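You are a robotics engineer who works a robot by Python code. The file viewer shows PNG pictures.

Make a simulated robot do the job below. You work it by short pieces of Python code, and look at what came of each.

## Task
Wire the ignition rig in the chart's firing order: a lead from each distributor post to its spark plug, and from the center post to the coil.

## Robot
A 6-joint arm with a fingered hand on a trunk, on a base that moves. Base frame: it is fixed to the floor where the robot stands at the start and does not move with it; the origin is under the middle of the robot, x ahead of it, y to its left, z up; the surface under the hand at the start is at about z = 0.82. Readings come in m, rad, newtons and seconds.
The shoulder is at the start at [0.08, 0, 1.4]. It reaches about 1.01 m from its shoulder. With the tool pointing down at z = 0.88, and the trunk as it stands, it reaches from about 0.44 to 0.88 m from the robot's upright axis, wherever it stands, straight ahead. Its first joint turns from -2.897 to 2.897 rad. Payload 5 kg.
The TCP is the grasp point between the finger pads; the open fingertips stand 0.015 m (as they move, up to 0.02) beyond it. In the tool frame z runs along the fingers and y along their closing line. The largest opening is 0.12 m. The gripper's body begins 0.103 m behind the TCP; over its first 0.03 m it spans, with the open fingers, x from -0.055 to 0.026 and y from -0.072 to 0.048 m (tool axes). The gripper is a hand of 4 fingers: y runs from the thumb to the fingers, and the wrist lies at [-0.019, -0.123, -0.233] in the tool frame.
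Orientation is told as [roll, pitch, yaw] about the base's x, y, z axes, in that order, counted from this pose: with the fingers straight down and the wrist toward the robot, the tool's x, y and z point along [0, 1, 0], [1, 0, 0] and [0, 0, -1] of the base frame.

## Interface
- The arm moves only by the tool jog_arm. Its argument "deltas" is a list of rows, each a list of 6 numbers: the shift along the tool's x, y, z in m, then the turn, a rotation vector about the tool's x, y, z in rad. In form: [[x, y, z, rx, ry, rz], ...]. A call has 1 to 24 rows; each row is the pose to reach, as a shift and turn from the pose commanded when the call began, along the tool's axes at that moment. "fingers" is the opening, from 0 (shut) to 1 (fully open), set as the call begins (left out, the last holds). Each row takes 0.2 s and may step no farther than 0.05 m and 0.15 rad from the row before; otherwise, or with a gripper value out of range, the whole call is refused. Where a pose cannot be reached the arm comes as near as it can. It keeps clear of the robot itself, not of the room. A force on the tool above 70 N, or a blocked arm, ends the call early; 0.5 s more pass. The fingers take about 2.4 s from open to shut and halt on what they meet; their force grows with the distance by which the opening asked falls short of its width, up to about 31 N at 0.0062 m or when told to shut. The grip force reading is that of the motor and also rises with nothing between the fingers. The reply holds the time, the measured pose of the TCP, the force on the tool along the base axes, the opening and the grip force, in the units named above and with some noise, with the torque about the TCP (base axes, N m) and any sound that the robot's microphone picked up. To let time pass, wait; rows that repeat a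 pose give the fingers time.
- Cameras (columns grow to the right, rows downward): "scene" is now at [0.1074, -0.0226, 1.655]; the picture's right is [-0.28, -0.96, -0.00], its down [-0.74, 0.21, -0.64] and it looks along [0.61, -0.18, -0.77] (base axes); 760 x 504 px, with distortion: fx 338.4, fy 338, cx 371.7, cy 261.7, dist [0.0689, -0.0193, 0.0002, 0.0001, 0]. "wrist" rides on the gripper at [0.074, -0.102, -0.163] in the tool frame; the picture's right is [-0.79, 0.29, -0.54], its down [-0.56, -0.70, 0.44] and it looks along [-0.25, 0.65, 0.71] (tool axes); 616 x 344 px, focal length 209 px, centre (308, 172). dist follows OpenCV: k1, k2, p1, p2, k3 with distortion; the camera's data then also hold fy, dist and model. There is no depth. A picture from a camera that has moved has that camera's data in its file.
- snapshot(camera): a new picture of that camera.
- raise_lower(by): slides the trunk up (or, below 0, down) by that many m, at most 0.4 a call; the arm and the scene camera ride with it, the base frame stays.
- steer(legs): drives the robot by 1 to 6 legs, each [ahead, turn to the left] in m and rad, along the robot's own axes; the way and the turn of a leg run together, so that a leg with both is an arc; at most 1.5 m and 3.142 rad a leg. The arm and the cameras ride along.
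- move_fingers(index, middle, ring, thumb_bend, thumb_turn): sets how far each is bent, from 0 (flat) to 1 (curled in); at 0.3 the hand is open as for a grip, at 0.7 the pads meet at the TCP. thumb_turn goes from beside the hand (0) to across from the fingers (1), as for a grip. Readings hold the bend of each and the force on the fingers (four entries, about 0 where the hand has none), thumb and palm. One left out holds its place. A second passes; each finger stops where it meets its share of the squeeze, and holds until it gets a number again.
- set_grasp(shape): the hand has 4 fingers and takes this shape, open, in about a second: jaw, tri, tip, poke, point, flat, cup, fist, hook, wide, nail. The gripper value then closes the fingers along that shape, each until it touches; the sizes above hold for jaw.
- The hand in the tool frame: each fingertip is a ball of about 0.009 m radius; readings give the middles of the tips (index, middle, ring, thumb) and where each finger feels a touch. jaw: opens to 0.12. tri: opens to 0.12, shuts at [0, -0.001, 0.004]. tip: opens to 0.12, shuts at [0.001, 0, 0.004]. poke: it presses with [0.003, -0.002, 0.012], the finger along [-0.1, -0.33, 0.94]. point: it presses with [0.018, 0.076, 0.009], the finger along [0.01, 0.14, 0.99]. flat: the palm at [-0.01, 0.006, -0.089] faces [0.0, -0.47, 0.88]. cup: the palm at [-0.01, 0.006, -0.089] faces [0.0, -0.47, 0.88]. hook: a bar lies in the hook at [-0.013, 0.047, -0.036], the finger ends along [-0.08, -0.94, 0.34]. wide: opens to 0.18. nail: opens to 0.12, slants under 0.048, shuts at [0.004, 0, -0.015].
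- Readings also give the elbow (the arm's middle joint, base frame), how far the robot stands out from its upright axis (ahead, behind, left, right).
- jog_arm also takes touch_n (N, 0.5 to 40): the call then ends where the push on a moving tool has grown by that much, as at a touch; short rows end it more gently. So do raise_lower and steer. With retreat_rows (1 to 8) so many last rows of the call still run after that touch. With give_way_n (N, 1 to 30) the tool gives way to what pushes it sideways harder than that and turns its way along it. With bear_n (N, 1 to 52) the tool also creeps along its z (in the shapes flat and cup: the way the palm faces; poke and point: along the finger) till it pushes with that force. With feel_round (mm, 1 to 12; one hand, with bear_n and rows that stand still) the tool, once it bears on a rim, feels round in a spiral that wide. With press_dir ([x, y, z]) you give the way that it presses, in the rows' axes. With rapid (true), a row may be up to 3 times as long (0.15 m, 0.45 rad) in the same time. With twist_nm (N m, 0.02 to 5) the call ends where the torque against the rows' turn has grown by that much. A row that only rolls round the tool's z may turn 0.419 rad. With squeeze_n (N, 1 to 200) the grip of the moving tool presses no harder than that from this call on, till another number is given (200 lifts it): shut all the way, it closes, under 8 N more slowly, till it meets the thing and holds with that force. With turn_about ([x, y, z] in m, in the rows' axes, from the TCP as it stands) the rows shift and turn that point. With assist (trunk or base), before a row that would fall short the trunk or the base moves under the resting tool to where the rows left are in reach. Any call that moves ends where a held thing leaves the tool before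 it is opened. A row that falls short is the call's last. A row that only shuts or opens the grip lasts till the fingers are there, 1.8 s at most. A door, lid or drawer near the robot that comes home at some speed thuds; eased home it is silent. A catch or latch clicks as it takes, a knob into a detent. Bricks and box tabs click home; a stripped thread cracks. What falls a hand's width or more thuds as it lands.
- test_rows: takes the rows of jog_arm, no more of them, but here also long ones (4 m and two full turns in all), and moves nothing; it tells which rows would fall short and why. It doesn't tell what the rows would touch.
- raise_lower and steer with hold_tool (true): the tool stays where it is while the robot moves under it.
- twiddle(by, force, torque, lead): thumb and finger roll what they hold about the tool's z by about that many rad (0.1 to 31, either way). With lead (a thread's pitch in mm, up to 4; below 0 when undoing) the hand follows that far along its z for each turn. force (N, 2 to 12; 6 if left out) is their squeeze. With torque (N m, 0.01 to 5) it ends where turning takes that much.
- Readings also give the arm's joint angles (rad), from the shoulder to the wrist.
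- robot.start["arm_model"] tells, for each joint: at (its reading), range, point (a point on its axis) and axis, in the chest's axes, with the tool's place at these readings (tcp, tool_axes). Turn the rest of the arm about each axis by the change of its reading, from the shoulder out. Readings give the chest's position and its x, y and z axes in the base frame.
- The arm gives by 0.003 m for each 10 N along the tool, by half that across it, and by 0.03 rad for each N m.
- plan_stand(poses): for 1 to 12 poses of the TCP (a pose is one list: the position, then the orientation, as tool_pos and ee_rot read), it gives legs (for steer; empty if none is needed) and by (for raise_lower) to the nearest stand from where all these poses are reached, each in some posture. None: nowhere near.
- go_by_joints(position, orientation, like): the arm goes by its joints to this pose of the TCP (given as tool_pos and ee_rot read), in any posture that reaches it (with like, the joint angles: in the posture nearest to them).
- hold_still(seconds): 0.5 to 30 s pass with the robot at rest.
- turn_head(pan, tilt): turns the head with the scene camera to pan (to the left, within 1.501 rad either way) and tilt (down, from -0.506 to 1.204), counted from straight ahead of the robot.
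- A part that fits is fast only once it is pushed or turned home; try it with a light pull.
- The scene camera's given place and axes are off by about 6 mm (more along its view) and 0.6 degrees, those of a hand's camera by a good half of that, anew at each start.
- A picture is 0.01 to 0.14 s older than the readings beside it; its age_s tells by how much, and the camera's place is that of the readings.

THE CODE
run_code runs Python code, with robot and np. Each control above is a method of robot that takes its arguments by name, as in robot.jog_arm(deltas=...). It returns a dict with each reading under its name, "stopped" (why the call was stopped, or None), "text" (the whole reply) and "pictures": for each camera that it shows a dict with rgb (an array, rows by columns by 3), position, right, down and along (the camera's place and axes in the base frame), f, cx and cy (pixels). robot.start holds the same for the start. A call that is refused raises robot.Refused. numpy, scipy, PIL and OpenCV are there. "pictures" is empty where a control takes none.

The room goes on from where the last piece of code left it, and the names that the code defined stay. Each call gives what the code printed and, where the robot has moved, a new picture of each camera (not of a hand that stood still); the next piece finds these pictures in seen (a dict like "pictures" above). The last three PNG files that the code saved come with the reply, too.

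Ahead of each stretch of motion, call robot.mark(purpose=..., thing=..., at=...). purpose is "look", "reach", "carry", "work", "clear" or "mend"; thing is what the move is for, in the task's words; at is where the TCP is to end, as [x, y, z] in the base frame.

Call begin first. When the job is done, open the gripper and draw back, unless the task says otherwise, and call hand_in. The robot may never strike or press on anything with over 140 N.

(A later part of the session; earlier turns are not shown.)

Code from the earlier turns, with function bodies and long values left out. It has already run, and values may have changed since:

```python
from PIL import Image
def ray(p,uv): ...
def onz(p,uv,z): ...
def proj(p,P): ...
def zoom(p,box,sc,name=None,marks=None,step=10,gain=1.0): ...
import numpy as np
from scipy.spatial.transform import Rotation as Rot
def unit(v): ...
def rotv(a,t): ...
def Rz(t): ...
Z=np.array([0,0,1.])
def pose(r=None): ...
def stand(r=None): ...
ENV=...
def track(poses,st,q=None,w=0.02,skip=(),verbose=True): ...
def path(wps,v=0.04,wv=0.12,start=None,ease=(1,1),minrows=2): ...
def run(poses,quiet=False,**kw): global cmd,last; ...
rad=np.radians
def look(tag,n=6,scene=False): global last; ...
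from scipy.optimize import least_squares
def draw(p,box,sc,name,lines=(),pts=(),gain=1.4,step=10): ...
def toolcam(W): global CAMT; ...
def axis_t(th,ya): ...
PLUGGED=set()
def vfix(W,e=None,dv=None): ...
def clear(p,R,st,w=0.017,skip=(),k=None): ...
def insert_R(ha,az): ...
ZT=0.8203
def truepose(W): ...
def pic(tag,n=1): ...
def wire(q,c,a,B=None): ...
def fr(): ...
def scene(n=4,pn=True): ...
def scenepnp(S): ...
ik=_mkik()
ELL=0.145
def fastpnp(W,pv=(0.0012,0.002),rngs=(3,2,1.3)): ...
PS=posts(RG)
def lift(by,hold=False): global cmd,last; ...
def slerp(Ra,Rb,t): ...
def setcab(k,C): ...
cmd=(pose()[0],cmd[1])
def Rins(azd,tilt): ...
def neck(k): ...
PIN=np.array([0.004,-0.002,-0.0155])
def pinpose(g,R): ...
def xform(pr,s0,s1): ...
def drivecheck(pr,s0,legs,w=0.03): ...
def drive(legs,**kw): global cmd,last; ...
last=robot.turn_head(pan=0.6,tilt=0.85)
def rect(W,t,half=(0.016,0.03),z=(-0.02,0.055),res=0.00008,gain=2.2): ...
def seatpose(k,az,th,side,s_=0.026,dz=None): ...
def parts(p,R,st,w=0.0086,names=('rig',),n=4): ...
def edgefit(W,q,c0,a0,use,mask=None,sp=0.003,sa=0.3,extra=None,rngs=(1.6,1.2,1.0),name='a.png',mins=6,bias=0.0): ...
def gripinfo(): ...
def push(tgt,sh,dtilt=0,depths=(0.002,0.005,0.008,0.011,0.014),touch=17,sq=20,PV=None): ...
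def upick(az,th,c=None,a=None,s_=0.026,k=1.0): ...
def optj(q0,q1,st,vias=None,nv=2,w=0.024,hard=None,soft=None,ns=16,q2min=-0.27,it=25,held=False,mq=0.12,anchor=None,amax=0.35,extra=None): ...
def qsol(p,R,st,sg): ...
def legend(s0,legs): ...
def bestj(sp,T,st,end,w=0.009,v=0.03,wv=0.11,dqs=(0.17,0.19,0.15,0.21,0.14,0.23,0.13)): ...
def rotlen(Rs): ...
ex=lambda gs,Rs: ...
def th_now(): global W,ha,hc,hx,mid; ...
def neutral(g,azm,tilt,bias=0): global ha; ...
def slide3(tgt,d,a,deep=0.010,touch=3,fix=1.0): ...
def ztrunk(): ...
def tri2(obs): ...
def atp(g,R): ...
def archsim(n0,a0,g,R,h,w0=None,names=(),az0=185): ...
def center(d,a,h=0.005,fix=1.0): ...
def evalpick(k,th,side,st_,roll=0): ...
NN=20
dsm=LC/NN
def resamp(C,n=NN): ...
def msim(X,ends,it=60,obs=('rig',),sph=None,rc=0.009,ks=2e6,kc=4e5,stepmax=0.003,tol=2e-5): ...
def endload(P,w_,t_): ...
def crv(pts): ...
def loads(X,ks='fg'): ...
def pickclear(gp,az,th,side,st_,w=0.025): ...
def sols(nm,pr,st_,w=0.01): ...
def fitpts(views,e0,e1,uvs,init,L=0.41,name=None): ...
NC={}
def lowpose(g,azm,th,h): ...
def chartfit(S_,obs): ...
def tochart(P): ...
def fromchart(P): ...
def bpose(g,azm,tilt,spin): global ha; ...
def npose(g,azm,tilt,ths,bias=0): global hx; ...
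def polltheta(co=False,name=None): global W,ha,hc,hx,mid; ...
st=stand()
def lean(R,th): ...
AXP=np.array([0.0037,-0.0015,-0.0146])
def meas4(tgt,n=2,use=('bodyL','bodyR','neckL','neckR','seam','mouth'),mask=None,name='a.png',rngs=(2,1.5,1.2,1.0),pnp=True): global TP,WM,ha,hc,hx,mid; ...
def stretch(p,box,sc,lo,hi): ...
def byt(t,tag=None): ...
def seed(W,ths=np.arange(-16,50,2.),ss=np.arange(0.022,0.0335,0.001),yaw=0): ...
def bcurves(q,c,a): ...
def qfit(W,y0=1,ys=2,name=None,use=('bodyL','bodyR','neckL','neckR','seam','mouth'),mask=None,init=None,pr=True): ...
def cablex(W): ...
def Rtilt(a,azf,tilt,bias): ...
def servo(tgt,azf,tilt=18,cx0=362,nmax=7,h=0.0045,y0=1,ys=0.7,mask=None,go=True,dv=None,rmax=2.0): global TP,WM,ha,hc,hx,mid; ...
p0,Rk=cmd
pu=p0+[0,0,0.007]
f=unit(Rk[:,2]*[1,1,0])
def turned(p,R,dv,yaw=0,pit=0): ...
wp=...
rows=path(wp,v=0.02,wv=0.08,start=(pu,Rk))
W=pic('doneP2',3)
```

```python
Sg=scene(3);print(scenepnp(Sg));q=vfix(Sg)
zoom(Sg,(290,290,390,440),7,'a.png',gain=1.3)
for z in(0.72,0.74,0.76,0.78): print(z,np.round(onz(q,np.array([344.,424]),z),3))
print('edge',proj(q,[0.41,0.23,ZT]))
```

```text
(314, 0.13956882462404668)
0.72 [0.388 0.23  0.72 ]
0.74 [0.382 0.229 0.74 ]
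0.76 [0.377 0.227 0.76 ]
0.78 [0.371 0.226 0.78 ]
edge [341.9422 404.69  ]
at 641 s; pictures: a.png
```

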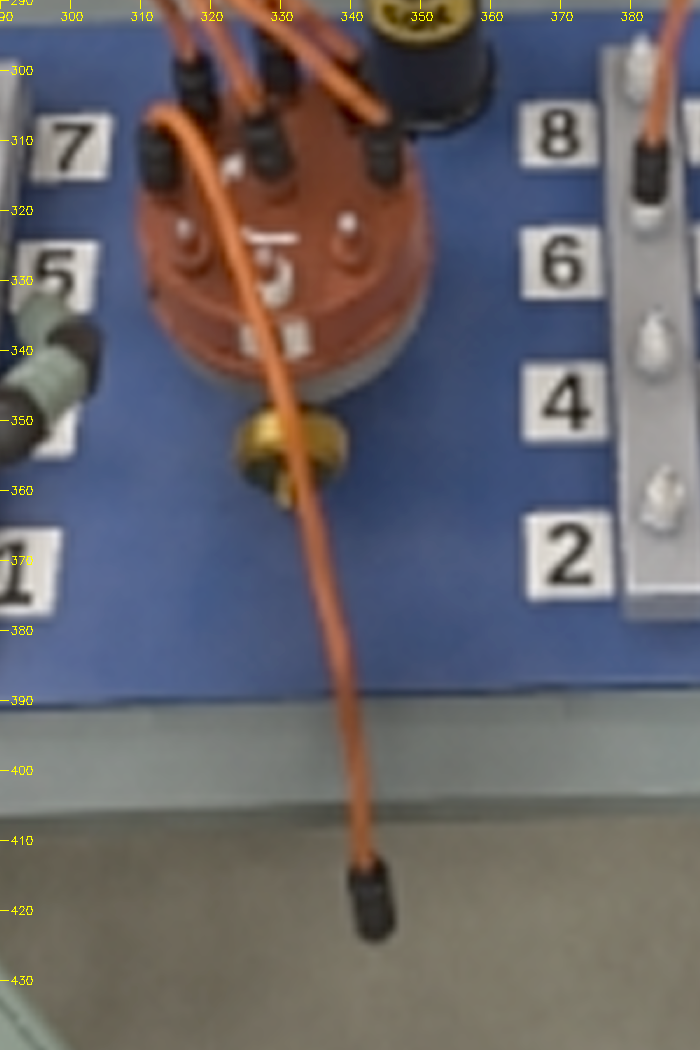

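```python
nE=onz(q,np.array([342.,413]),0.77);print(nE)
Xf=crv([neck('P2'),neck('P2')+[-0.01,-0.004,0.03],(0.54,0.283,1.06),(0.46,0.255,0.99),(0.415,0.238,0.87),nE])
Xf=msim({'f':Xf},{'f':((neck('P2'),unit([-0.35,-0.14,1])),None)},it=3,obs=('rig','table'))['f']
def hangfit(S_,uvs,e0,init,L=0.41):
    q_=vfix(S_);pl=resamp(np.c_[np.array(uvs,float),np.zeros(len(uvs))],200)[:,:2]
    def res(x):
        C=np.vstack([e0,x.reshape(-1,3)]);e=np.diff(C,axis=0);l=np.linalg.norm(e,axis=1);t=np.vstack([Z,e/l[:,None]]);U=proj(q_,C)
        return np.r_[np.linalg.norm(U[:,None]-pl[None],axis=2).min(1)*2,(U[-1]-pl[-1])*3,(l-L/NN)/0.0002,np.diff(t,axis=0).ravel()*8,np.sqrt(np.maximum(C[:,2]-0.6,0)*2*64*dsm*dsm/ELL**3)]
    return np.vstack([e0,least_squares(res,init[1:].ravel(),x_scale=0.01,max_nfev=80).x.reshape(-1,3)])
Xf=hangfit(Sg,[(312.5,308),(313,305.5),(317,308),(322,320),(328,337),(333,360),(338.5,384),(342,413)],neck('P2'),Xf);print(np.round(Xf[::2],3))
bo=Xf[-1]+unit(Xf[-1]-Xf[-2])*0.042;print(bo,proj(q,bo));setcab('f',resamp(np.vstack([Xf,bo]),60))
gP=Xf[-1]+unit(Xf[-1]-Xf[-2])*0.016
for az in(0,7,14): sols('pick %d'%az,pinpose(gP,Rins(az,15)),st,0.025);sols('pre %d'%az,pinpose(gP+[-0.05,-0.005,0.015],Rins(az,15)),st,0.025)
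```

```text
[0.4034 0.2332 0.77  ]
[[0.611 0.309 1.01 ]
 [0.593 0.294 1.043]
 [0.56  0.277 1.06 ]
 [0.523 0.261 1.054]
 [0.49  0.249 1.032]
 [0.463 0.242 1.003]
 [0.44  0.236 0.969]
 [0.422 0.231 0.933]
 [0.408 0.23  0.894]
 [0.397 0.229 0.855]
 [0.39  0.229 0.814]]
[0.3838 0.2298 0.7727] [342.8594 420.0166]
pick 0 [([-0.52, -0.26, 1.03, 2.05, -0.88, 2.42], 0.01), ([-0.52, -0.26, 1.03, -1.09, 0.88, -0.73], 0.01)] [(0.0057, 'cab_f', 'curl'), (0.0542, 'board', 'thumb'), (0.1028, 'rig', 'thumb')]
pre 0 [([-0.4, -0.39, 1.18, 1.93, -0.95, 2.47], -0.12), ([-0.4, -0.39, 1.18, -1.21, 0.95, -0.67], -0.12)] [(0.0413, 'cab_f', 'itip'), (0.1042, 'board', 'thumb'), (0.1456, 'rig', 'thumb')]
pick 7 [([-0.38, -0.22, 1.0, 1.81, -1.05, 2.51], 0.05), ([-0.38, -0.22, 1.0, -1.33, 1.05, -0.64], 0.05)] [(0.0058, 'cab_f', 'curl'), (0.0495, 'board', 'thumb'), (0.0975, 'rig', 'thumb')]
pre 7 [([-0.23, -0.35, 1.15, 1.69, -1.15, 2.55], -0.08), ([-0.23, -0.35, 1.15, -1.45, 1.15, -0.59], -0.08)] [(0.0426, 'cab_f', 'ttip'), (0.0995, 'board', 'thumb'), (0.14, 'rig', 'thumb')]
pick 14 [([-0.29, -0.16, 0.96, 1.65, -1.19, 2.54], 0.11), ([-0.29, -0.16, 0.96, -1.49, 1.19, -0.6], 0.11)] [(0.0058, 'cab_f', 'curl'), (0.0448, 'board', 'thumb'), (0.0927, 'rig', 'thumb')]
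pre 14 [([-0.14, -0.29, 1.12, 1.53, -1.3, 2.58], -0.02), ([-0.14, -0.29, 1.12, -1.61, 1.3, -0.56], -0.02)] [(0.0402, 'cab_f', 'ttip'), (0.0948, 'board', 'thumb'), (0.1346, 'rig', 'thumb')]
at 641 s; pictures: none, as the robot has not moved
```

```python
st2=drivecheck(cmd,st,[[-0.08,0]])
gP=np.array([0.398,0.232,0.763])
for az in(-8,0,7): sols('pick %d'%az,pinpose(gP,Rins(az,12)),st2,0.025);sols('pre %d'%az,pinpose(gP+[-0.055,0,0.015],Rins(az,15)),st2,0.025)
for az in(-30,-10): sols('S4 %d'%az,seatpose('S4',az,24,-1),st2)
pre=pinpose(gP+[-0.06,0.0,0.025],Rins(0,16));q0=np.array(last['joint angles']);q1=qsol(*pre,st2,1)
sp,T=optj(q0,q1,st2,nv=2,w=0.03,soft={'cab_f':0.035,'cab_d':0.03});c0=cmd;cmd=xform(cmd,st,st2)
rows,k=bestj(sp,T,st2,pre,w=0.03,v=0.035,wv=0.12);cmd=c0
print([np.round(p+R@PIN,3).tolist() for p,R in rows[::2]]);print(np.round(k['qs'],2)[::2,4:].tolist())
```

```text
drive end [-0.087  0.22  -0.633  1.551] tcp [0.485 0.392 1.001] [(0.0179, 'cab_d', 'index'), (0.0679, 'cab_f', 'thumb'), (0.0693, 'rig', 'index'), (0.0848, 'cab_c', 'index')]
pick -8 [([-0.48, 0.09, 0.41, 2.34, -1.04, 2.05], 0.36), ([-0.48, 0.09, 0.41, -0.8, 1.04, -1.09], 0.36)] [(-0.0034, 'cab_f', 'curl'), (0.0519, 'board', 'index'), (0.1068, 'rig', 'thumb')]
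pre -8 [([-0.42, -0.18, 0.87, 2.15, -0.9, 2.31], 0.09), ([-0.42, -0.18, 0.87, -0.99, 0.9, -0.84], 0.09)] [(0.032, 'cab_f', 'itip'), (0.0965, 'board', 'index'), (0.1511, 'rig', 'thumb')]
pick 0 [] [(-0.0052, 'cab_f', 'curl'), (0.0539, 'board', 'thumb'), (0.1009, 'rig', 'thumb')]
pre 0 [([-0.27, -0.13, 0.83, 1.87, -1.07, 2.41], 0.14), ([-0.27, -0.13, 0.83, -1.27, 1.07, -0.73], 0.14)] [(0.0323, 'cab_f', 'ttip'), (0.1005, 'board', 'thumb'), (0.1446, 'rig', 'thumb')]
pick 7 [] [(-0.0066, 'cab_f', 'curl'), (0.05, 'board', 'thumb'), (0.096, 'rig', 'thumb')]
pre 7 [([-0.18, -0.07, 0.77, 1.7, -1.2, 2.44], 0.2), ([-0.18, -0.07, 0.77, -1.45, 1.2, -0.7], 0.2)] [(0.0301, 'cab_f', 'ttip'), (0.0959, 'board', 'thumb'), (0.1391, 'rig', 'thumb')]
S4 -30 [([-0.43, 0.05, 1.27, 1.29, -0.36, -2.71], 0.3), ([-0.43, 0.05, 1.27, -1.85, 0.36, 0.44], 0.32)] [(0.0048, 'rig', 'ttip'), (0.0555, 'cab_b', 'itip'), (0.0741, 'cab_e', 'palm')]
S4 -10 [([-0.26, 0.15, 1.14, 1.37, -0.85, -2.96], 0.04), ([-0.26, 0.15, 1.14, -1.77, 0.85, 0.18], 0.42)] [(0.0048, 'rig', 'ttip'), (0.0602, 'cab_b', 'itip'), (0.079, 'board', 'cam')]
cost 2.02 in 5s
rows 22 joint margin 0.00 (17, 1) max dq 0.19 end q [-0.26 -0.18  0.    0.94 -1.33  1.05 -0.65] 
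 clear [(0.021, 'rig', 'index', 9), (0.0234, 'board', 'index', 11), (0.0236, 'table', 'index', 14), (0.0283, 'cab_f', 'ttip', 19), (0.0694, 'cab_d', 'index', 0), (0.139, 'cab_c', 'index', 0)]
[[0.471, 0.399, 1.001], [0.467, 0.39, 0.99], [0.463, 0.381, 0.977], [0.461, 0.372, 0.961], [0.457, 0.359, 0.925], [0.446, 0.349, 0.889], [0.429, 0.344, 0.869], [0.409, 0.338, 0.858], [0.382, 0.326, 0.848], [0.357, 0.289, 0.825], [0.342, 0.242, 0.794]]
[[-1.15, -0.89, -0.06], [-1.14, -0.89, -0.25], [-1.12, -0.88, -0.47], [-1.09, -0.84, -0.69], [-1.05, -0.67, -0.88], [-1.03, -0.36, -0.79], [-1.03, -0.11, -0.63], [-0.99, 0.15, -0.51], [-1.03, 0.45, -0.36], [-1.14, 0.77, -0.39], [-1.29, 1.0, -0.59]]
at 641 s; pictures: none, as the robot has not moved
```

```python
for L,dz in((-0.04,0),(-0.055,0),(-0.08,-0.03),(-0.12,-0.06),(-0.16,-0.09)):
    s2=legend(st,[[L,0]]);s2[3]+=dz;o=[]
    for dv,zz in(((0,0,0),0.745),((0,0,0),0.785),((-0.045,0,0.012),0.763),((-0.035,0.06,0.05),0.763)):
        kk=ik(*pinpose(np.r_[gP[:2],zz]+dv,Rins(0,14)),s2,False);o.append(np.round(kk[0][0][[1,3]],2).tolist() if kk else None)
    print(L,dz,o)
```

```text
-0.04 0 [None, [-0.11, 0.83], [-0.18, 0.83], [-0.27, 1.09]]
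-0.055 0 [None, [-0.08, 0.79], [-0.15, 0.8], [-0.25, 1.08]]
-0.08 -0.03 [[0.03, 0.61], [-0.11, 0.97], [-0.19, 0.99], [-0.27, 1.22]]
-0.12 -0.06 [[0.01, 0.79], [-0.09, 1.07], [-0.17, 1.1], [-0.25, 1.32]]
-0.16 -0.09 [[0.03, 0.89], [-0.05, 1.14], [-0.14, 1.19], [-0.22, 1.39]]
at 641 s; pictures: none, as the robot has not moved
```

```python
s2=drivecheck(cmd,st,[[-0.12,0]]);s3=(s2[0],s2[1],s2[2],s2[3]-0.06);pr=xform(cmd,st,s2);print(clear(pr[0]-[0,0,0.06],pr[1],s3,0.017)[:3])
robot.mark(purpose="reach",thing="free boot of plug 4's lead",at=[0.36,0.232,0.78])
drive([[-0.12,0]]);lift(-0.06);st=stand()
Sg2=scene(3);print(scenepnp(Sg2));zoom(Sg2,(290,250,390,400),7,'a.png',gain=1.3);
pre=pinpose(gP+[-0.06,0.0,0.02],Rins(-5,16));q0=np.array(last['joint angles']);q1=qsol(*pre,st,1)
sp,T=optj(q0,q1,st,nv=2,w=0.03,soft={'cab_f':0.035,'cab_d':0.03},hard={'rig':0.025,'table':0.03,'board':0.03},q2min=-0.26)
rows,k=bestj(sp,T,st,pre,w=0.03,v=0.035,wv=0.12)
print([np.round(p+R@PIN,3).tolist() for p,R in rows[::2]]);print(np.round(k['qs'],2)[::2,4:].tolist())
```

```text
drive end [-0.119  0.243 -0.633  1.551] tcp [0.453 0.415 1.001] [(0.0208, 'cab_d', 'index'), (0.0696, 'rig', 'index'), (0.0709, 'cab_f', 'thumb'), (0.0882, 'cab_c', 'index')]
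[(0.0545, 'rig', 'index'), (0.1074, 'board', 'index'), (0.1088, 'cab_d', 'index')]
stand [-0.1148  0.2412 -0.6313  1.551 ] None
t 642.5 stop None pos [0.4524 0.4133 1.002 ] err [-2.1 -1.3  1.2] [0.003 0.002 0.   ] F [0.4, 0.2, -0.3] w 0.0167 gf 0.1
t 643.8 stop None pos [0.4508 0.4148 0.9433] err [-3.7  0.2  2.5] [ 0.     0.001 -0.001] F [-0.4, 0.4, -0.3] w 0.0167 gf 0.0
(324, 0.14634762135092666)
cost 1.58 in 5s
rows 16 joint margin 0.01 (15, 1) max dq 0.18 end q [-0.27 -0.26  0.    1.24 -1.39  0.92 -0.41] 
 clear [(0.022, 'rig', 'index', 4), (0.0235, 'cab_f', 'thumb', 12), (0.0294, 'table', 'thumb', 8), (0.0329, 'board', 'index', 6), (0.1022, 'cab_d', 'index', 0), (0.1594, 'table2', 'palm', 0)]
[[0.44, 0.415, 0.935], [0.434, 0.374, 0.896], [0.434, 0.357, 0.871], [0.429, 0.357, 0.864], [0.415, 0.356, 0.86], [0.389, 0.339, 0.852], [0.362, 0.286, 0.82], [0.343, 0.241, 0.789]]
[[-1.15, -0.87, 0.0], [-1.1, -0.7, 0.13], [-1.1, -0.37, 0.06], [-1.17, -0.04, -0.03], [-1.12, 0.28, -0.28], [-1.18, 0.61, -0.43], [-1.29, 0.84, -0.47], [-1.37, 0.91, -0.42]]
at 644 s; pictures: scene, wrist, a.png
```

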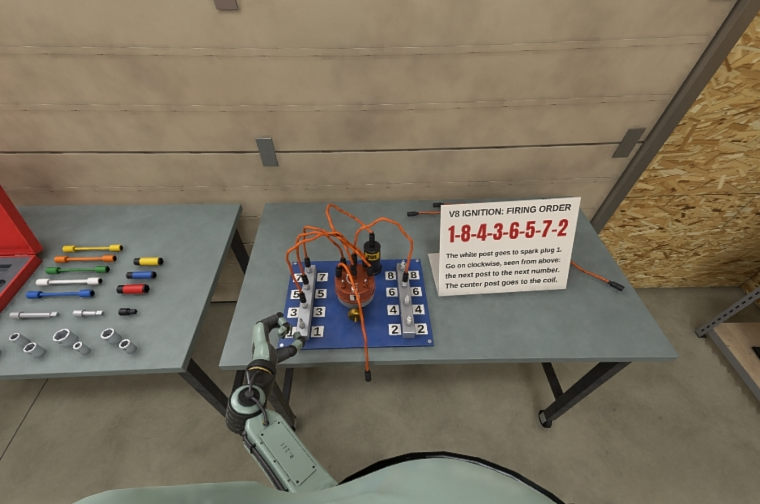

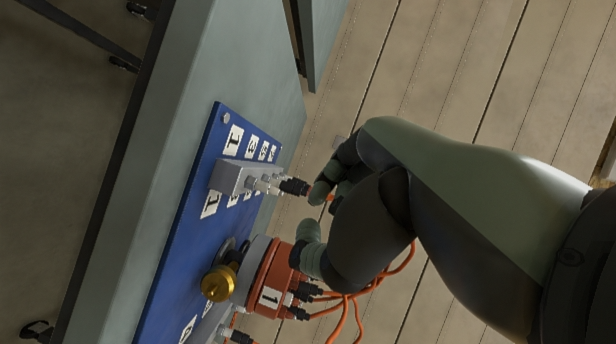

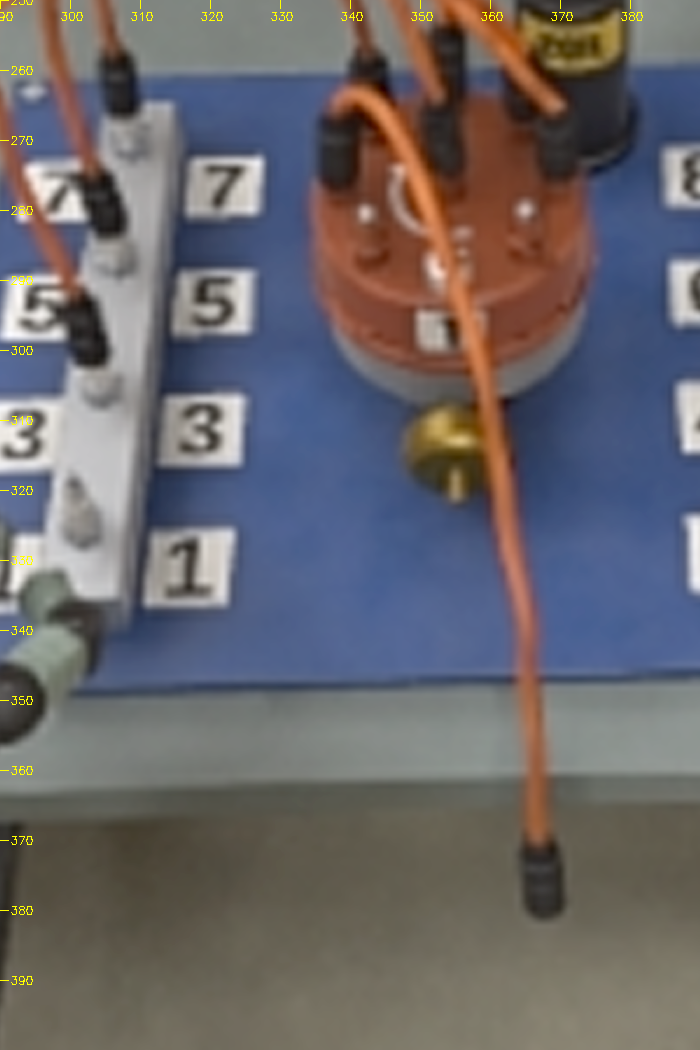

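```python
nk,e_=tri2([(vfix(Sg),np.array([342.3,413.3])),(vfix(Sg2),np.array([367.2,371.2]))]);print(nk,e_)
mo,e_=tri2([(vfix(Sg),np.array([343.4,421.8])),(vfix(Sg2),np.array([367.6,378.6]))]);print(mo,e_)
gP=nk+unit([-0.25,0,-1])*0.014;print(gP)
pre=pinpose(gP+[-0.052,0.002,0.012],Rins(-2,14));q1=qsol(*pre,st,1);print(q1)
sp,T=optj(q0,q1,st,nv=2,w=0.03,soft={'cab_f':0.035,'cab_d':0.03},hard={'rig':0.025,'table':0.03,'board':0.03},q2min=-0.26)
rows,k=bestj(sp,T,st,pre,w=0.03,v=0.035,wv=0.12)
```

```text
[0.4034 0.2318 0.7654] [array([0.3, 0.2]), array([-0.3, -0.2])]
[0.3841 0.2298 0.7557] [array([-0.1, -0.1]), array([0.1, 0.1])]
[0.4    0.2318 0.7518]
[-0.2536 -0.1741  0.      1.0609 -1.3523  1.0106 -0.5413]
cost 1.51 in 6s
rows 15 joint margin 0.01 (9, 1) max dq 0.17 end q [-0.25 -0.17  0.    1.06 -1.35  1.01 -0.54] 
 clear [(0.0193, 'cab_f', 'ttip', 12), (0.0311, 'table', 'index', 8), (0.0383, 'rig', 'index', 3), (0.0454, 'board', 'index', 5), (0.1039, 'cab_d', 'index', 0), (0.1553, 'table2', 'palm', 0)]
at 644 s; pictures: none, as the robot has not moved
```

```python
robot.mark(purpose="reach",thing="free boot of plug 4's lead",at=list(map(float,pre[0])))
r=run(rows,fingers=0.27);W=pic('preF',3);print(fastpnp(W));Sh=scene(3);scenepnp(Sh)
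zoom(W,(200,150,350,290),7,'a.png',gain=1.8); zoom(Sh,(335,345,405,420),10,'b.png',gain=1.5)
```

```text
t 647.2 stop None pos [0.36   0.2357 0.7653] err [-4.   0.5  1.4] [ 0.001 -0.001  0.003] F [-0.5, 1.0, 0.7] w 0.0317 gf 0.1
   {"joints allow a turn about the tool's z of": [0.524, -0.524]}
(19, 0.477001192118751)
at 647 s; pictures: scene, wrist, a.png, b.png
```

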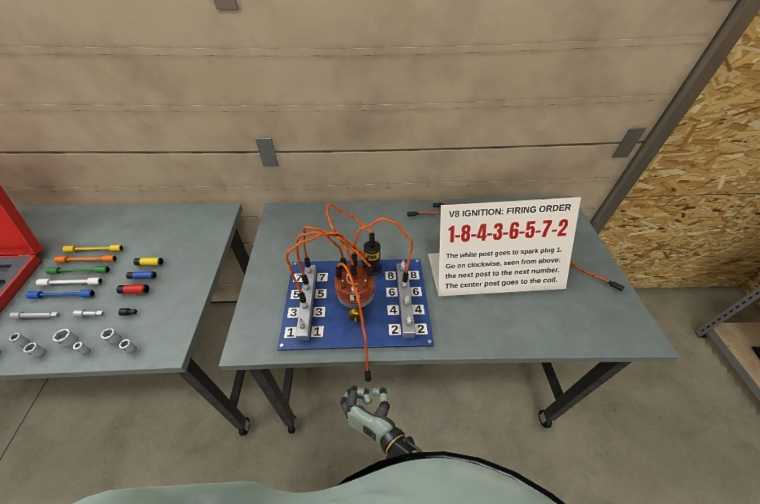

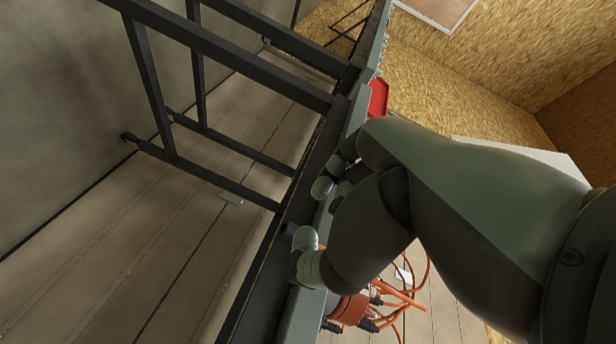

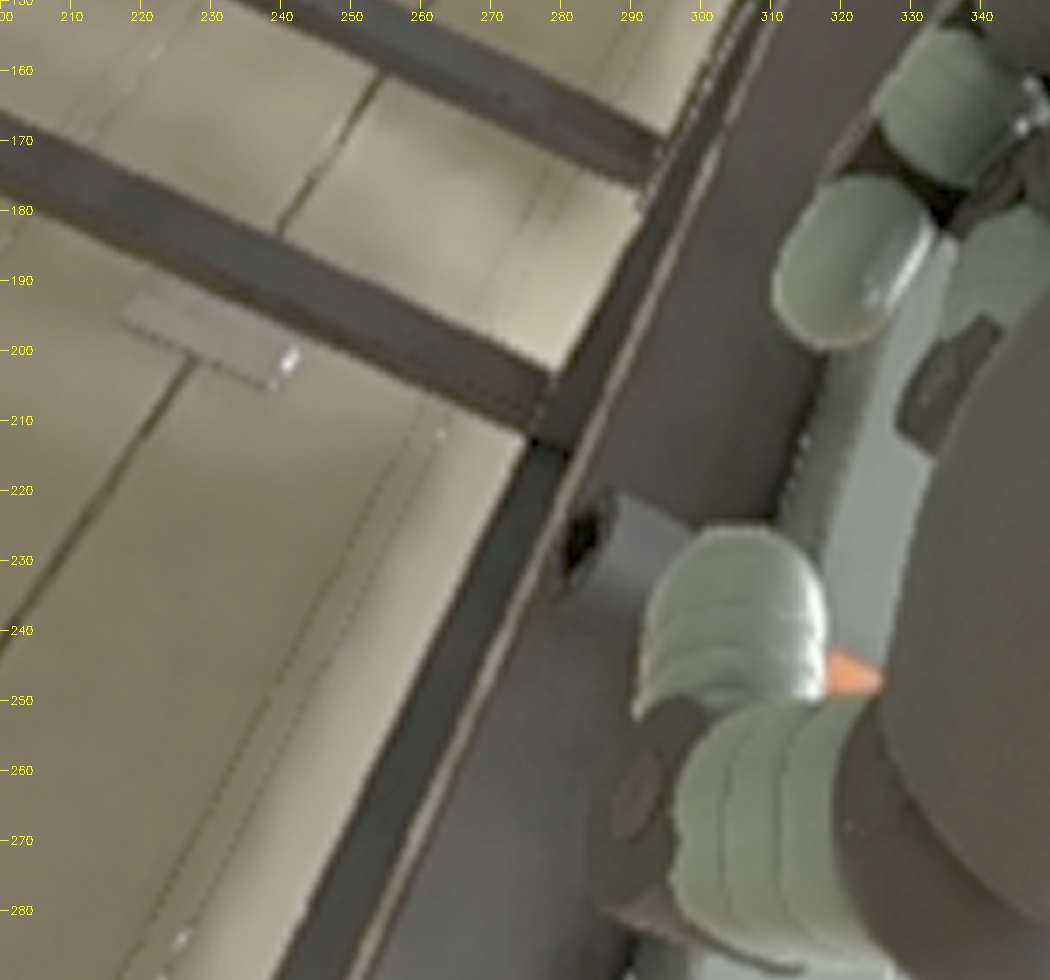

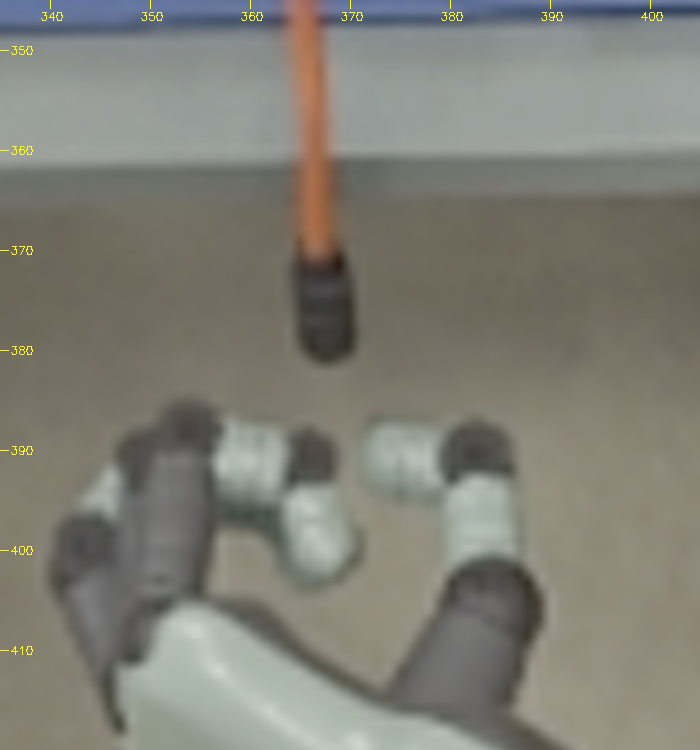

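```python
W['dv']=np.zeros(6);qw=vfix(W);qs_=vfix(Sh);TP=truepose(W)
mo,e_=tri2([(qw,np.array([283.4,228.0])),(qs_,np.array([367.6,378.5]))]);print(mo,e_)
n1=np.cross(ray(qw,np.array([283.4,228.0]))[0],ray(qw,np.array([318.,246.]))[0]);n2=np.cross(ray(qs_,np.array([367.6,378.5]))[0],ray(qs_,np.array([366.7,370.8]))[0]);aG=unit(np.cross(n1,n2));aG*=-np.sign(aG[2]);print(aG,proj(qs_,mo-aG*0.0423),proj(qw,mo-aG*0.0423))
def ex(c,a): return list((proj(qs_,c)-[367.6,378.5])/0.3)*2+list((proj(qs_,c-a*0.0423)-[366.7,371.0])/0.4)*2
def m_(U): return (np.hypot((U[:,0]-305)/14.5,(U[:,1]-239)/15)<1)|(U[:,0]>300)
cG,aG=edgefit(W,qw,mo,aG,('bodyL','bodyR'),mask=m_,extra=ex,rngs=(1.5,1.2),name=None,mins=3,sp=0.001)
draw(W,(265,205,335,260),14,'a.png',lines=[(L,(0,255,0)) for L in wire(qw,cG,aG)],gain=2.2)
ft=np.array(last['fingertips']);draw(Sh,(335,345,405,420),10,'b.png',lines=[(L,(0,255,0)) for L in wire(qs_,cG,aG)],pts=[(proj(qs_,TP[0]+ft@TP[1].T),(255,0,0))],gain=1.5);print(TP[0]-pose()[0],TP[0]-cmd[0])
```

```text
[0.387  0.2299 0.7501] [array([ 0. , -0.1]), array([ 0., -0.])]
[-0.2563 -0.0557 -0.965 ] [366.562 369.309] [315.7787 244.7278]
mouth [387.2 230.5 749.4] axis [-0.137 -0.036 -0.99 ] sd [0.7 0.4 1. ] [1.5 1.3] {'bodyR': (1, 0.07)}
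[0.0004 0.0011 0.0007] [-0.0037  0.0016  0.0021]
at 647 s; pictures: a.png, b.png
```

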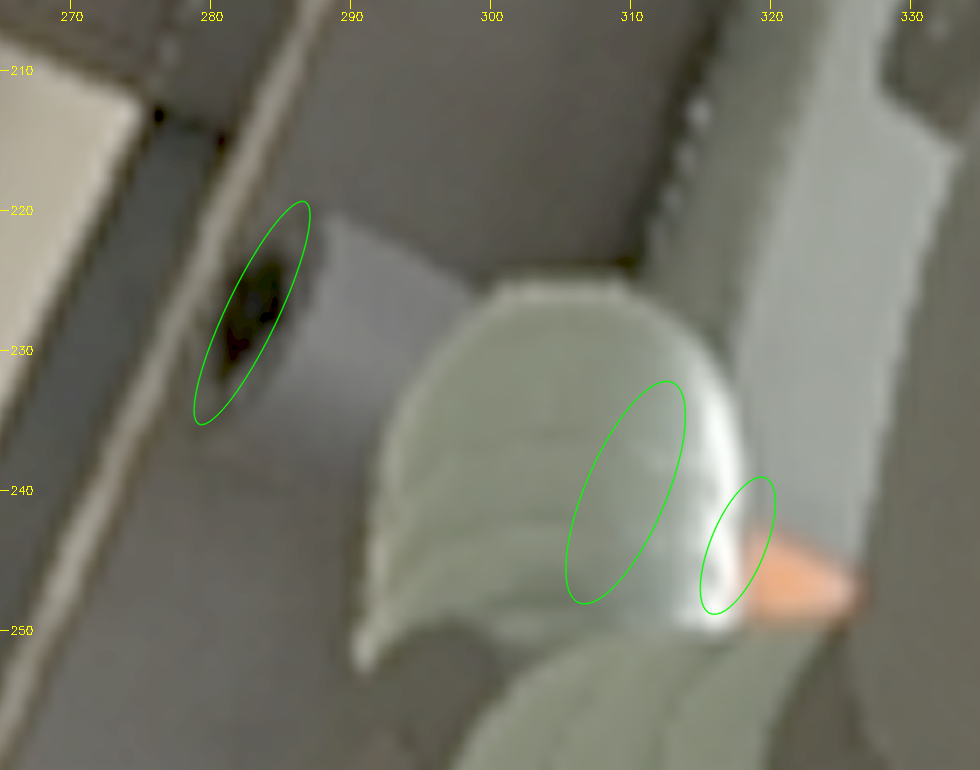

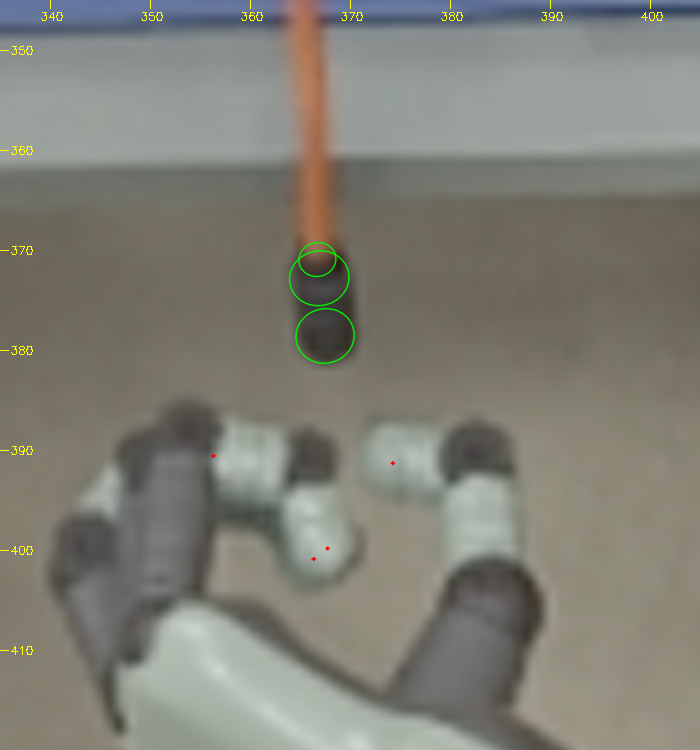

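```python
cG=mo.copy();aG=unit([-0.23,-0.05,-0.97]);off=TP[0]-cmd[0]
pk,Rk_=upick(-2,22,cG,aG,0.025);pk=pk-off+Rk_@np.array([0,0,0.0012])
rows=path([(pk-Rk_[:,2]*0.02+[-0.006,0,-0.008],slerp(cmd[1],Rk_,0.75) if False else Rot.from_rotvec(Rot.from_matrix(Rk_@cmd[1].T).as_rotvec()*0.75).as_matrix()@cmd[1]),(pk,Rk_)],v=0.012,wv=0.08)
k=track([(p+off,R) for p,R in rows],st,w=0.032,skip=('cab_f',));print(parts(pk+off,Rk_,st,0.032,names=('table',)))
assert k['dq']<0.28 and k['worst'][0][0]>0.003
robot.mark(purpose="reach",thing="free boot of plug 4's lead",at=list(map(float,pk)))
r=run(rows);W=pic('preF2',3);TP=truepose(W);Sh=scene(3);scenepnp(Sh);qs_=vfix(Sh);qw=vfix(W)
draw(W,(268,180,338,240),14,'a.png',lines=[(L,(0,255,0)) for L in wire(qw,cG,aG)],gain=2.4)
ft=np.array(last['fingertips']);draw(Sh,(335,345,405,420),10,'b.png',lines=[(L,(0,255,0)) for L in wire(qs_,cG,aG)],pts=[(proj(qs_,TP[0]+ft@TP[1].T),(255,0,0))],gain=1.5)
print('boot at tool',np.round(TP[1].T@(cG-aG*0.025-TP[0])*1000,1),ft[[0,3]])
```

```text
rows 8 joint margin 0.05 (2, 1) max dq 0.16 end q [-0.38 -0.13  0.    1.34 -1.95  0.86  0.3 ] 
 clear [(0.01, 'table', 'curl', 7), (0.047, 'board', 'curl', 7), (0.0965, 'rig', 'curl', 7), (0.2561, 'cab_d', 'curl', 7), (0.2771, 'cab_a', 'palm', 7), (0.2809, 'cab_e', 'palm', 7)]
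[('table:ttip', 9), ('table:itip', 10), ('table:curl', 10), ('table:thumb', 11)]
t 649.2 stop None pos [0.4054 0.2304 0.7691] err [-5.1 -0.5  2.5] [ 0.002 -0.004 -0.003] F [0.0, 0.1, -0.5] w 0.0317 gf 0.0
   {"joints allow a turn about the tool's z of": [4.363, -1.047]}
boot at tool [  3.6  -0.5 -14.9] [[ 0.0024  0.0255 -0.0145]
 [ 0.0021 -0.0259 -0.0166]]
at 649 s; pictures: scene, wrist, a.png, b.png
```

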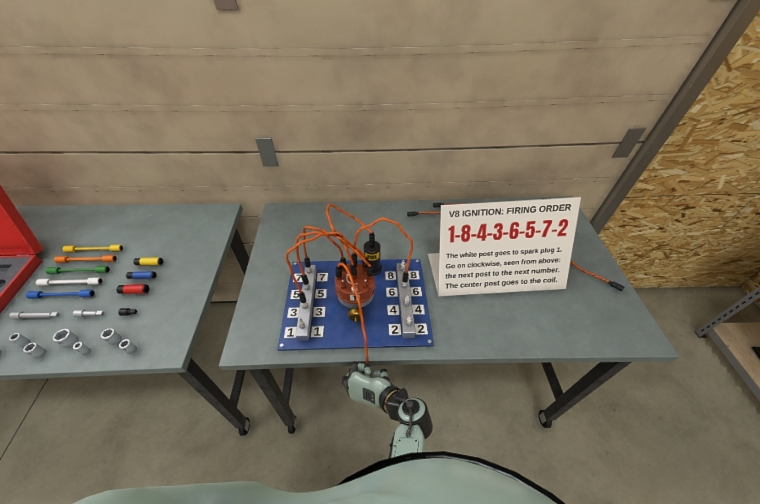

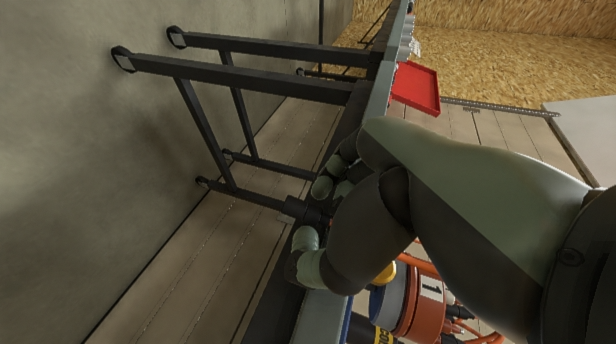

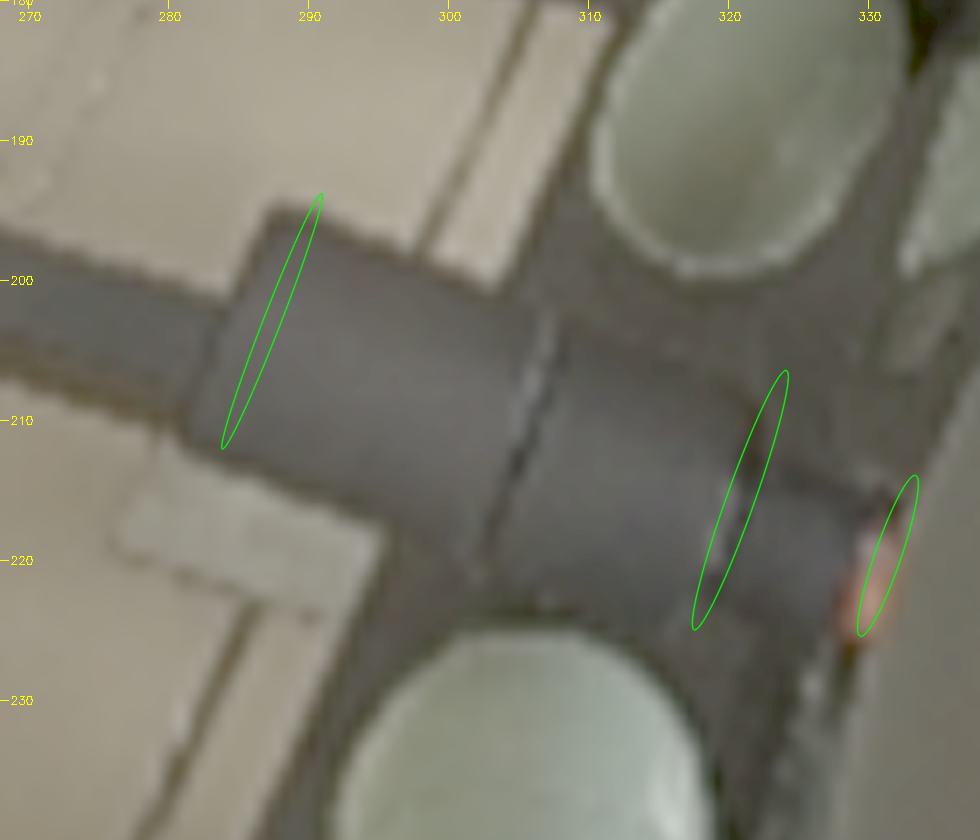

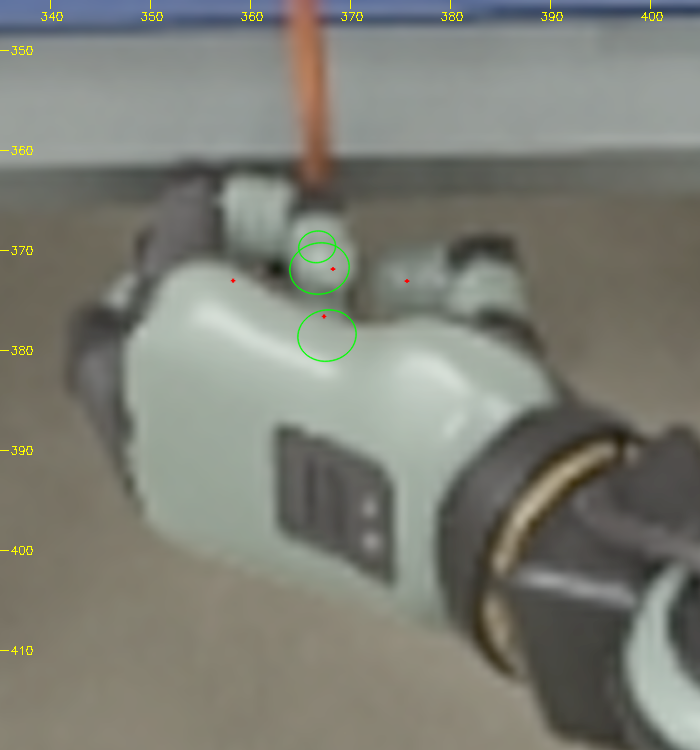

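```python
c_=TP[1].T@(cG-TP[0]);a_=TP[1].T@aG;c_=c_+a_*0.0023
def m_(U): return (U[:,0]>300)&(U[:,0]<304)&False
hc,ha=edgefit(W,toolcam(W),c_,a_,('bodyL','bodyR','seam','mouth','shoulder'),extra=lambda c,a:[((c-a*0.027)[1]+0.0005)/0.002]*4,rngs=(1.6,1.2,1.0),mins=4);mid=np.array([0.0038,-0.0012,-0.0152]);gripinfo()
dv_=hc-ha*0.025-mid;print(np.round(dv_*1000,1))
```

```text
mouth [30.  -3.5 -7.1] axis [ 0.97  -0.072  0.232] sd [0.3 0.5 0.7] [0.5 0.9] {'bodyL': (11, 0.08), 'bodyR': (9, 0.14), 'seam': (8, -0.33), 'mouth': (11, -0.06), 'shoulder': (9, 0.36)}
s 27.5 off [-0.4 -0.3  1.8] theta 13.5 yaw -4.1
[ 1.9 -0.5  2.3]
at 649 s; pictures: a.png
```

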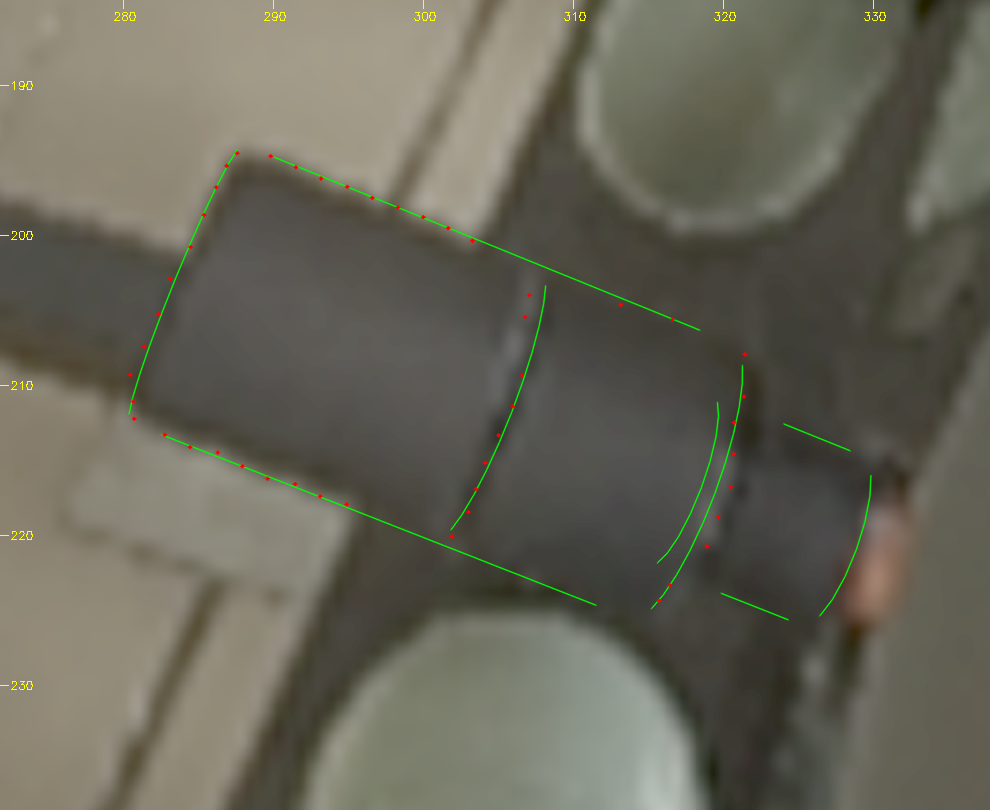

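```python
p0,Rk=cmd;pn=p0+Rk@np.array([0.0022,-0.0002,0.0018])
robot.mark(purpose="reach",thing="free boot of plug 4's lead",at=list(map(float,pn)))
run([(pn,Rk)]*2,quiet=True);r=run([cmd]*3,fingers=0,squeeze_n=8);fr()
W=pic('gripF',3);AXP=np.array([0.004,-0.0014,-0.0155]);hc,ha=qfit(W,y0=-1,ys=3,name='a.png',init=(AXP+axis_t(rad(20),0)*0.025,axis_t(rad(20),0)))
```

```text
t 651.7 stop None pos [0.4058 0.2305 0.7653] err [-4.9 -0.   1.5] [ 0.002 -0.004 -0.002] F [-0.6, -0.1, 0.0] w 0.0114 gf 7.9
   {'mean force': [0.03, -0.02, -0.02], 'touch': [[0.0049, 0.0055, -0.0166], None, None, [0.0026, -0.0108, -0.0172]], "joints allow a turn about the tool's z of": [4.363, -1.047]}
  fingers [7.2, 0.0, 0.1, 0.1, 7.5, 0.0] [0.0057, 0.0132, -0.0151] [0.0044, -0.019, -0.0164] [[0.0049, 0.0055, -0.0166], None, None, [0.0026, -0.0108, -0.0172]]
theta 15.5 yaw -4.7 s 24.7 off [-0.   0.2  0.1] mouth [27.7 -3.2 -8.8]
at 652 s; pictures: scene, wrist, a.png
```

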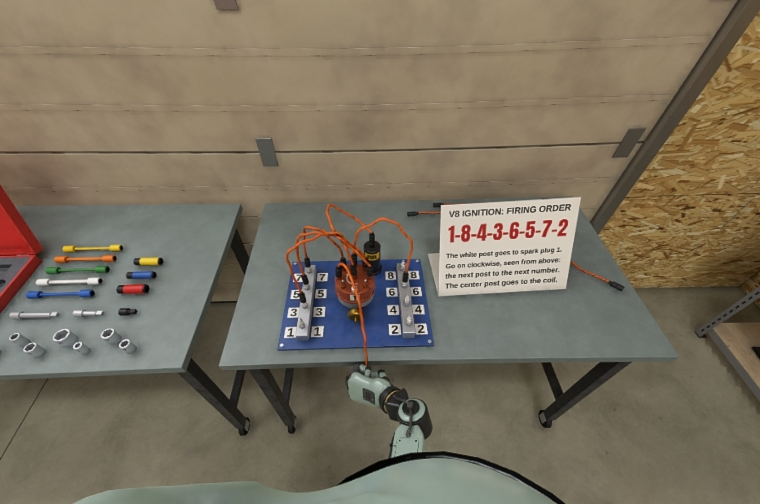

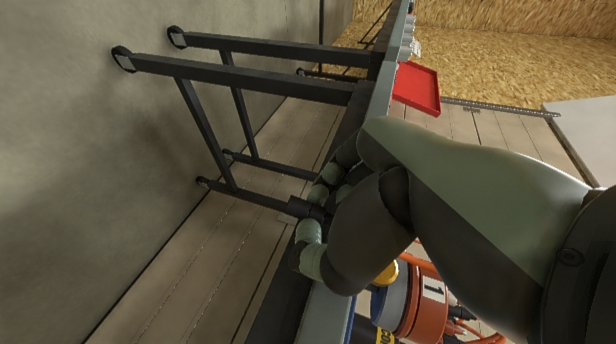

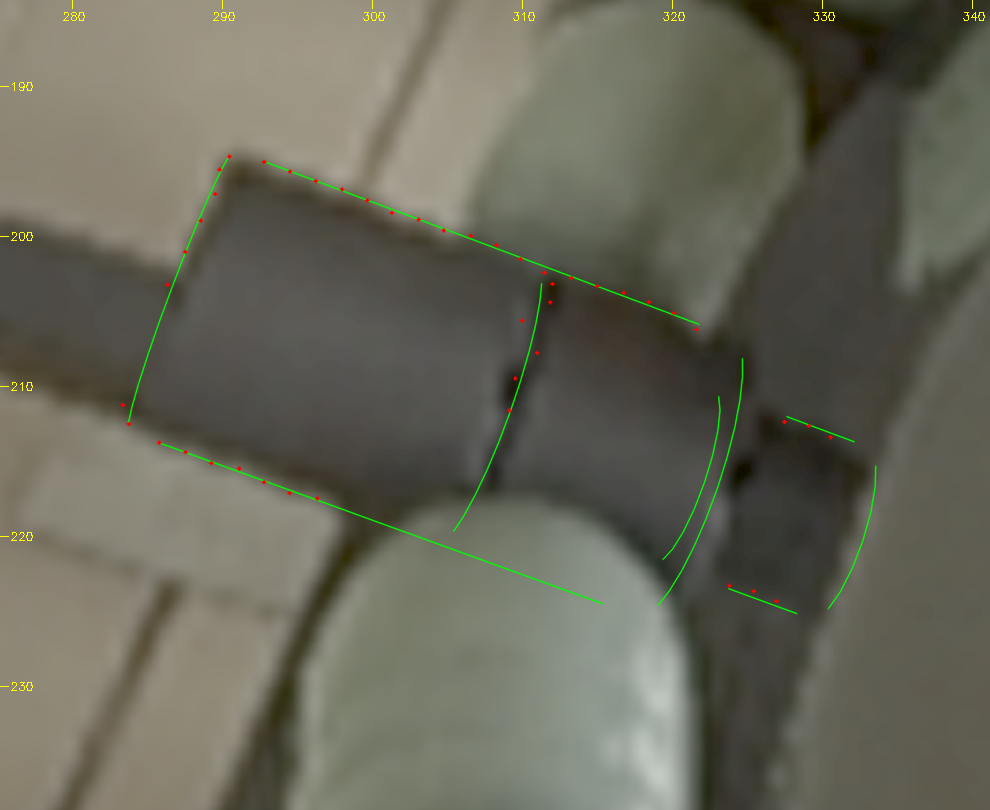

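```python
ENV.pop('cab_f',None);XS={k:resamp(NC[k]) for k in NC}
def natural(X,k,g,a0,ends0,it=25):
    "boot direction at which the held end carries no bending moment"
    a=unit(a0)
    for j in range(3):
        X=msim(X,{k:(ends0,(np.array(g)-a*0.017,-a))},it=it,obs=('rig','table'),stepmax=0.01);a=unit(a+1.6*(unit(X[k][-1]-X[k][-2])-a))
    return X,a
ha=axis_t(rad(18),rad(-3));hc=AXP+ha*0.0248
X={'f':Xf};g0=cmd[0]+cmd[1]@PIN;print(g0,cmd[1]@ha);a=cmd[1]@ha
for g in((0.385,0.228,0.80),(0.378,0.205,0.87),(0.42,0.16,0.94),(0.5,0.115,0.965),(0.576,0.106,0.94)):
    X,a=natural(X,'f',g,a,(neck('P2'),Z));print(g,'dist %.3f'%np.linalg.norm(np.array(g)-neck('P2')),np.round(a,2),'top %.3f'%X['f'][:,2].max())
```

```text
[0.3957 0.2293 0.7696] [-0.2988 -0.0993 -0.9491]
(0.385, 0.228, 0.8) dist 0.319 [-0.3  -0.1  -0.95] top 1.063
(0.378, 0.205, 0.87) dist 0.291 [-0.28 -0.1  -0.95] top 1.089
(0.42, 0.16, 0.94) dist 0.252 [-0.23 -0.1  -0.97] top 1.126
(0.5, 0.115, 0.965) dist 0.228 [-0.19 -0.08 -0.98] top 1.143
(0.576, 0.106, 0.94) dist 0.218 [-0.16 -0.02 -0.99] top 1.133
at 652 s; pictures: none, as the robot has not moved
```

```python
def apose(g,azf,a):
    R0v=insert_R(ha,rad(azf));a=unit(a);ax=np.cross(-Z,a);R_=Rot.from_rotvec(unit(ax)*np.arccos(-a[2])).as_matrix()@R0v;return (np.array(g)-R_@AXP,R_)
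offc=np.array([-0.003,0.001,0.001])
aH=unit([-0.08,-0.02,-1]);gH=PS['S4']+[0,0,0.009]-aH*0.0248-offc
wp=[apose((0.385,0.228,0.79),-3,(-0.3,-0.1,-0.95)),apose((0.385,0.205,0.865),-4,(-0.27,-0.1,-0.95)),apose((0.43,0.155,0.945),-7,(-0.2,-0.1,-0.97)),apose((0.51,0.113,0.975),-11,(-0.14,-0.07,-0.98)),apose((0.565,0.106,0.965),-14,(-0.1,-0.03,-1)),apose(gH,-15,aH)]
rows=path(wp,v=0.028,wv=0.1);k=track([(p+offc,R) for p,R in rows],st,w=0.009)
print(np.round(k['qs'],2)[::2][:,[1,3,4,5,6]].tolist())
print('mouth clear',min(float(min(ENV[n](np.array([p+offc+R@hc]))[0] for n in('rig','table','board'))) for p,R in rows[:-2])-0.009)
```

```text
rows 17 joint margin 0.02 (4, 1) max dq 0.10 end q [-0.27  0.16  0.    1.37 -1.95  0.79  0.49] 
 clear [(0.0143, 'table', 'curl', 0), (0.0282, 'rig', 'ttip', 16), (0.0508, 'board', 'curl', 0), (0.0536, 'cab_b', 'itip', 16), (0.0792, 'cab_e', 'index', 14), (0.1054, 'cab_c', 'curl', 16)]
[[-0.16, 1.38, -1.96, 0.85, 0.32], [-0.22, 1.56, -2.06, 0.88, 0.46], [-0.25, 1.72, -2.11, 0.98, 0.55], [-0.23, 1.82, -2.14, 1.05, 0.61], [-0.16, 1.84, -2.14, 1.08, 0.65], [-0.07, 1.79, -2.14, 1.07, 0.67], [0.03, 1.68, -2.12, 1.0, 0.67], [0.13, 1.5, -2.04, 0.86, 0.61], [0.16, 1.37, -1.95, 0.79, 0.49]]
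mouth clear 0.02604063181310981
at 652 s; pictures: none, as the robot has not moved
```

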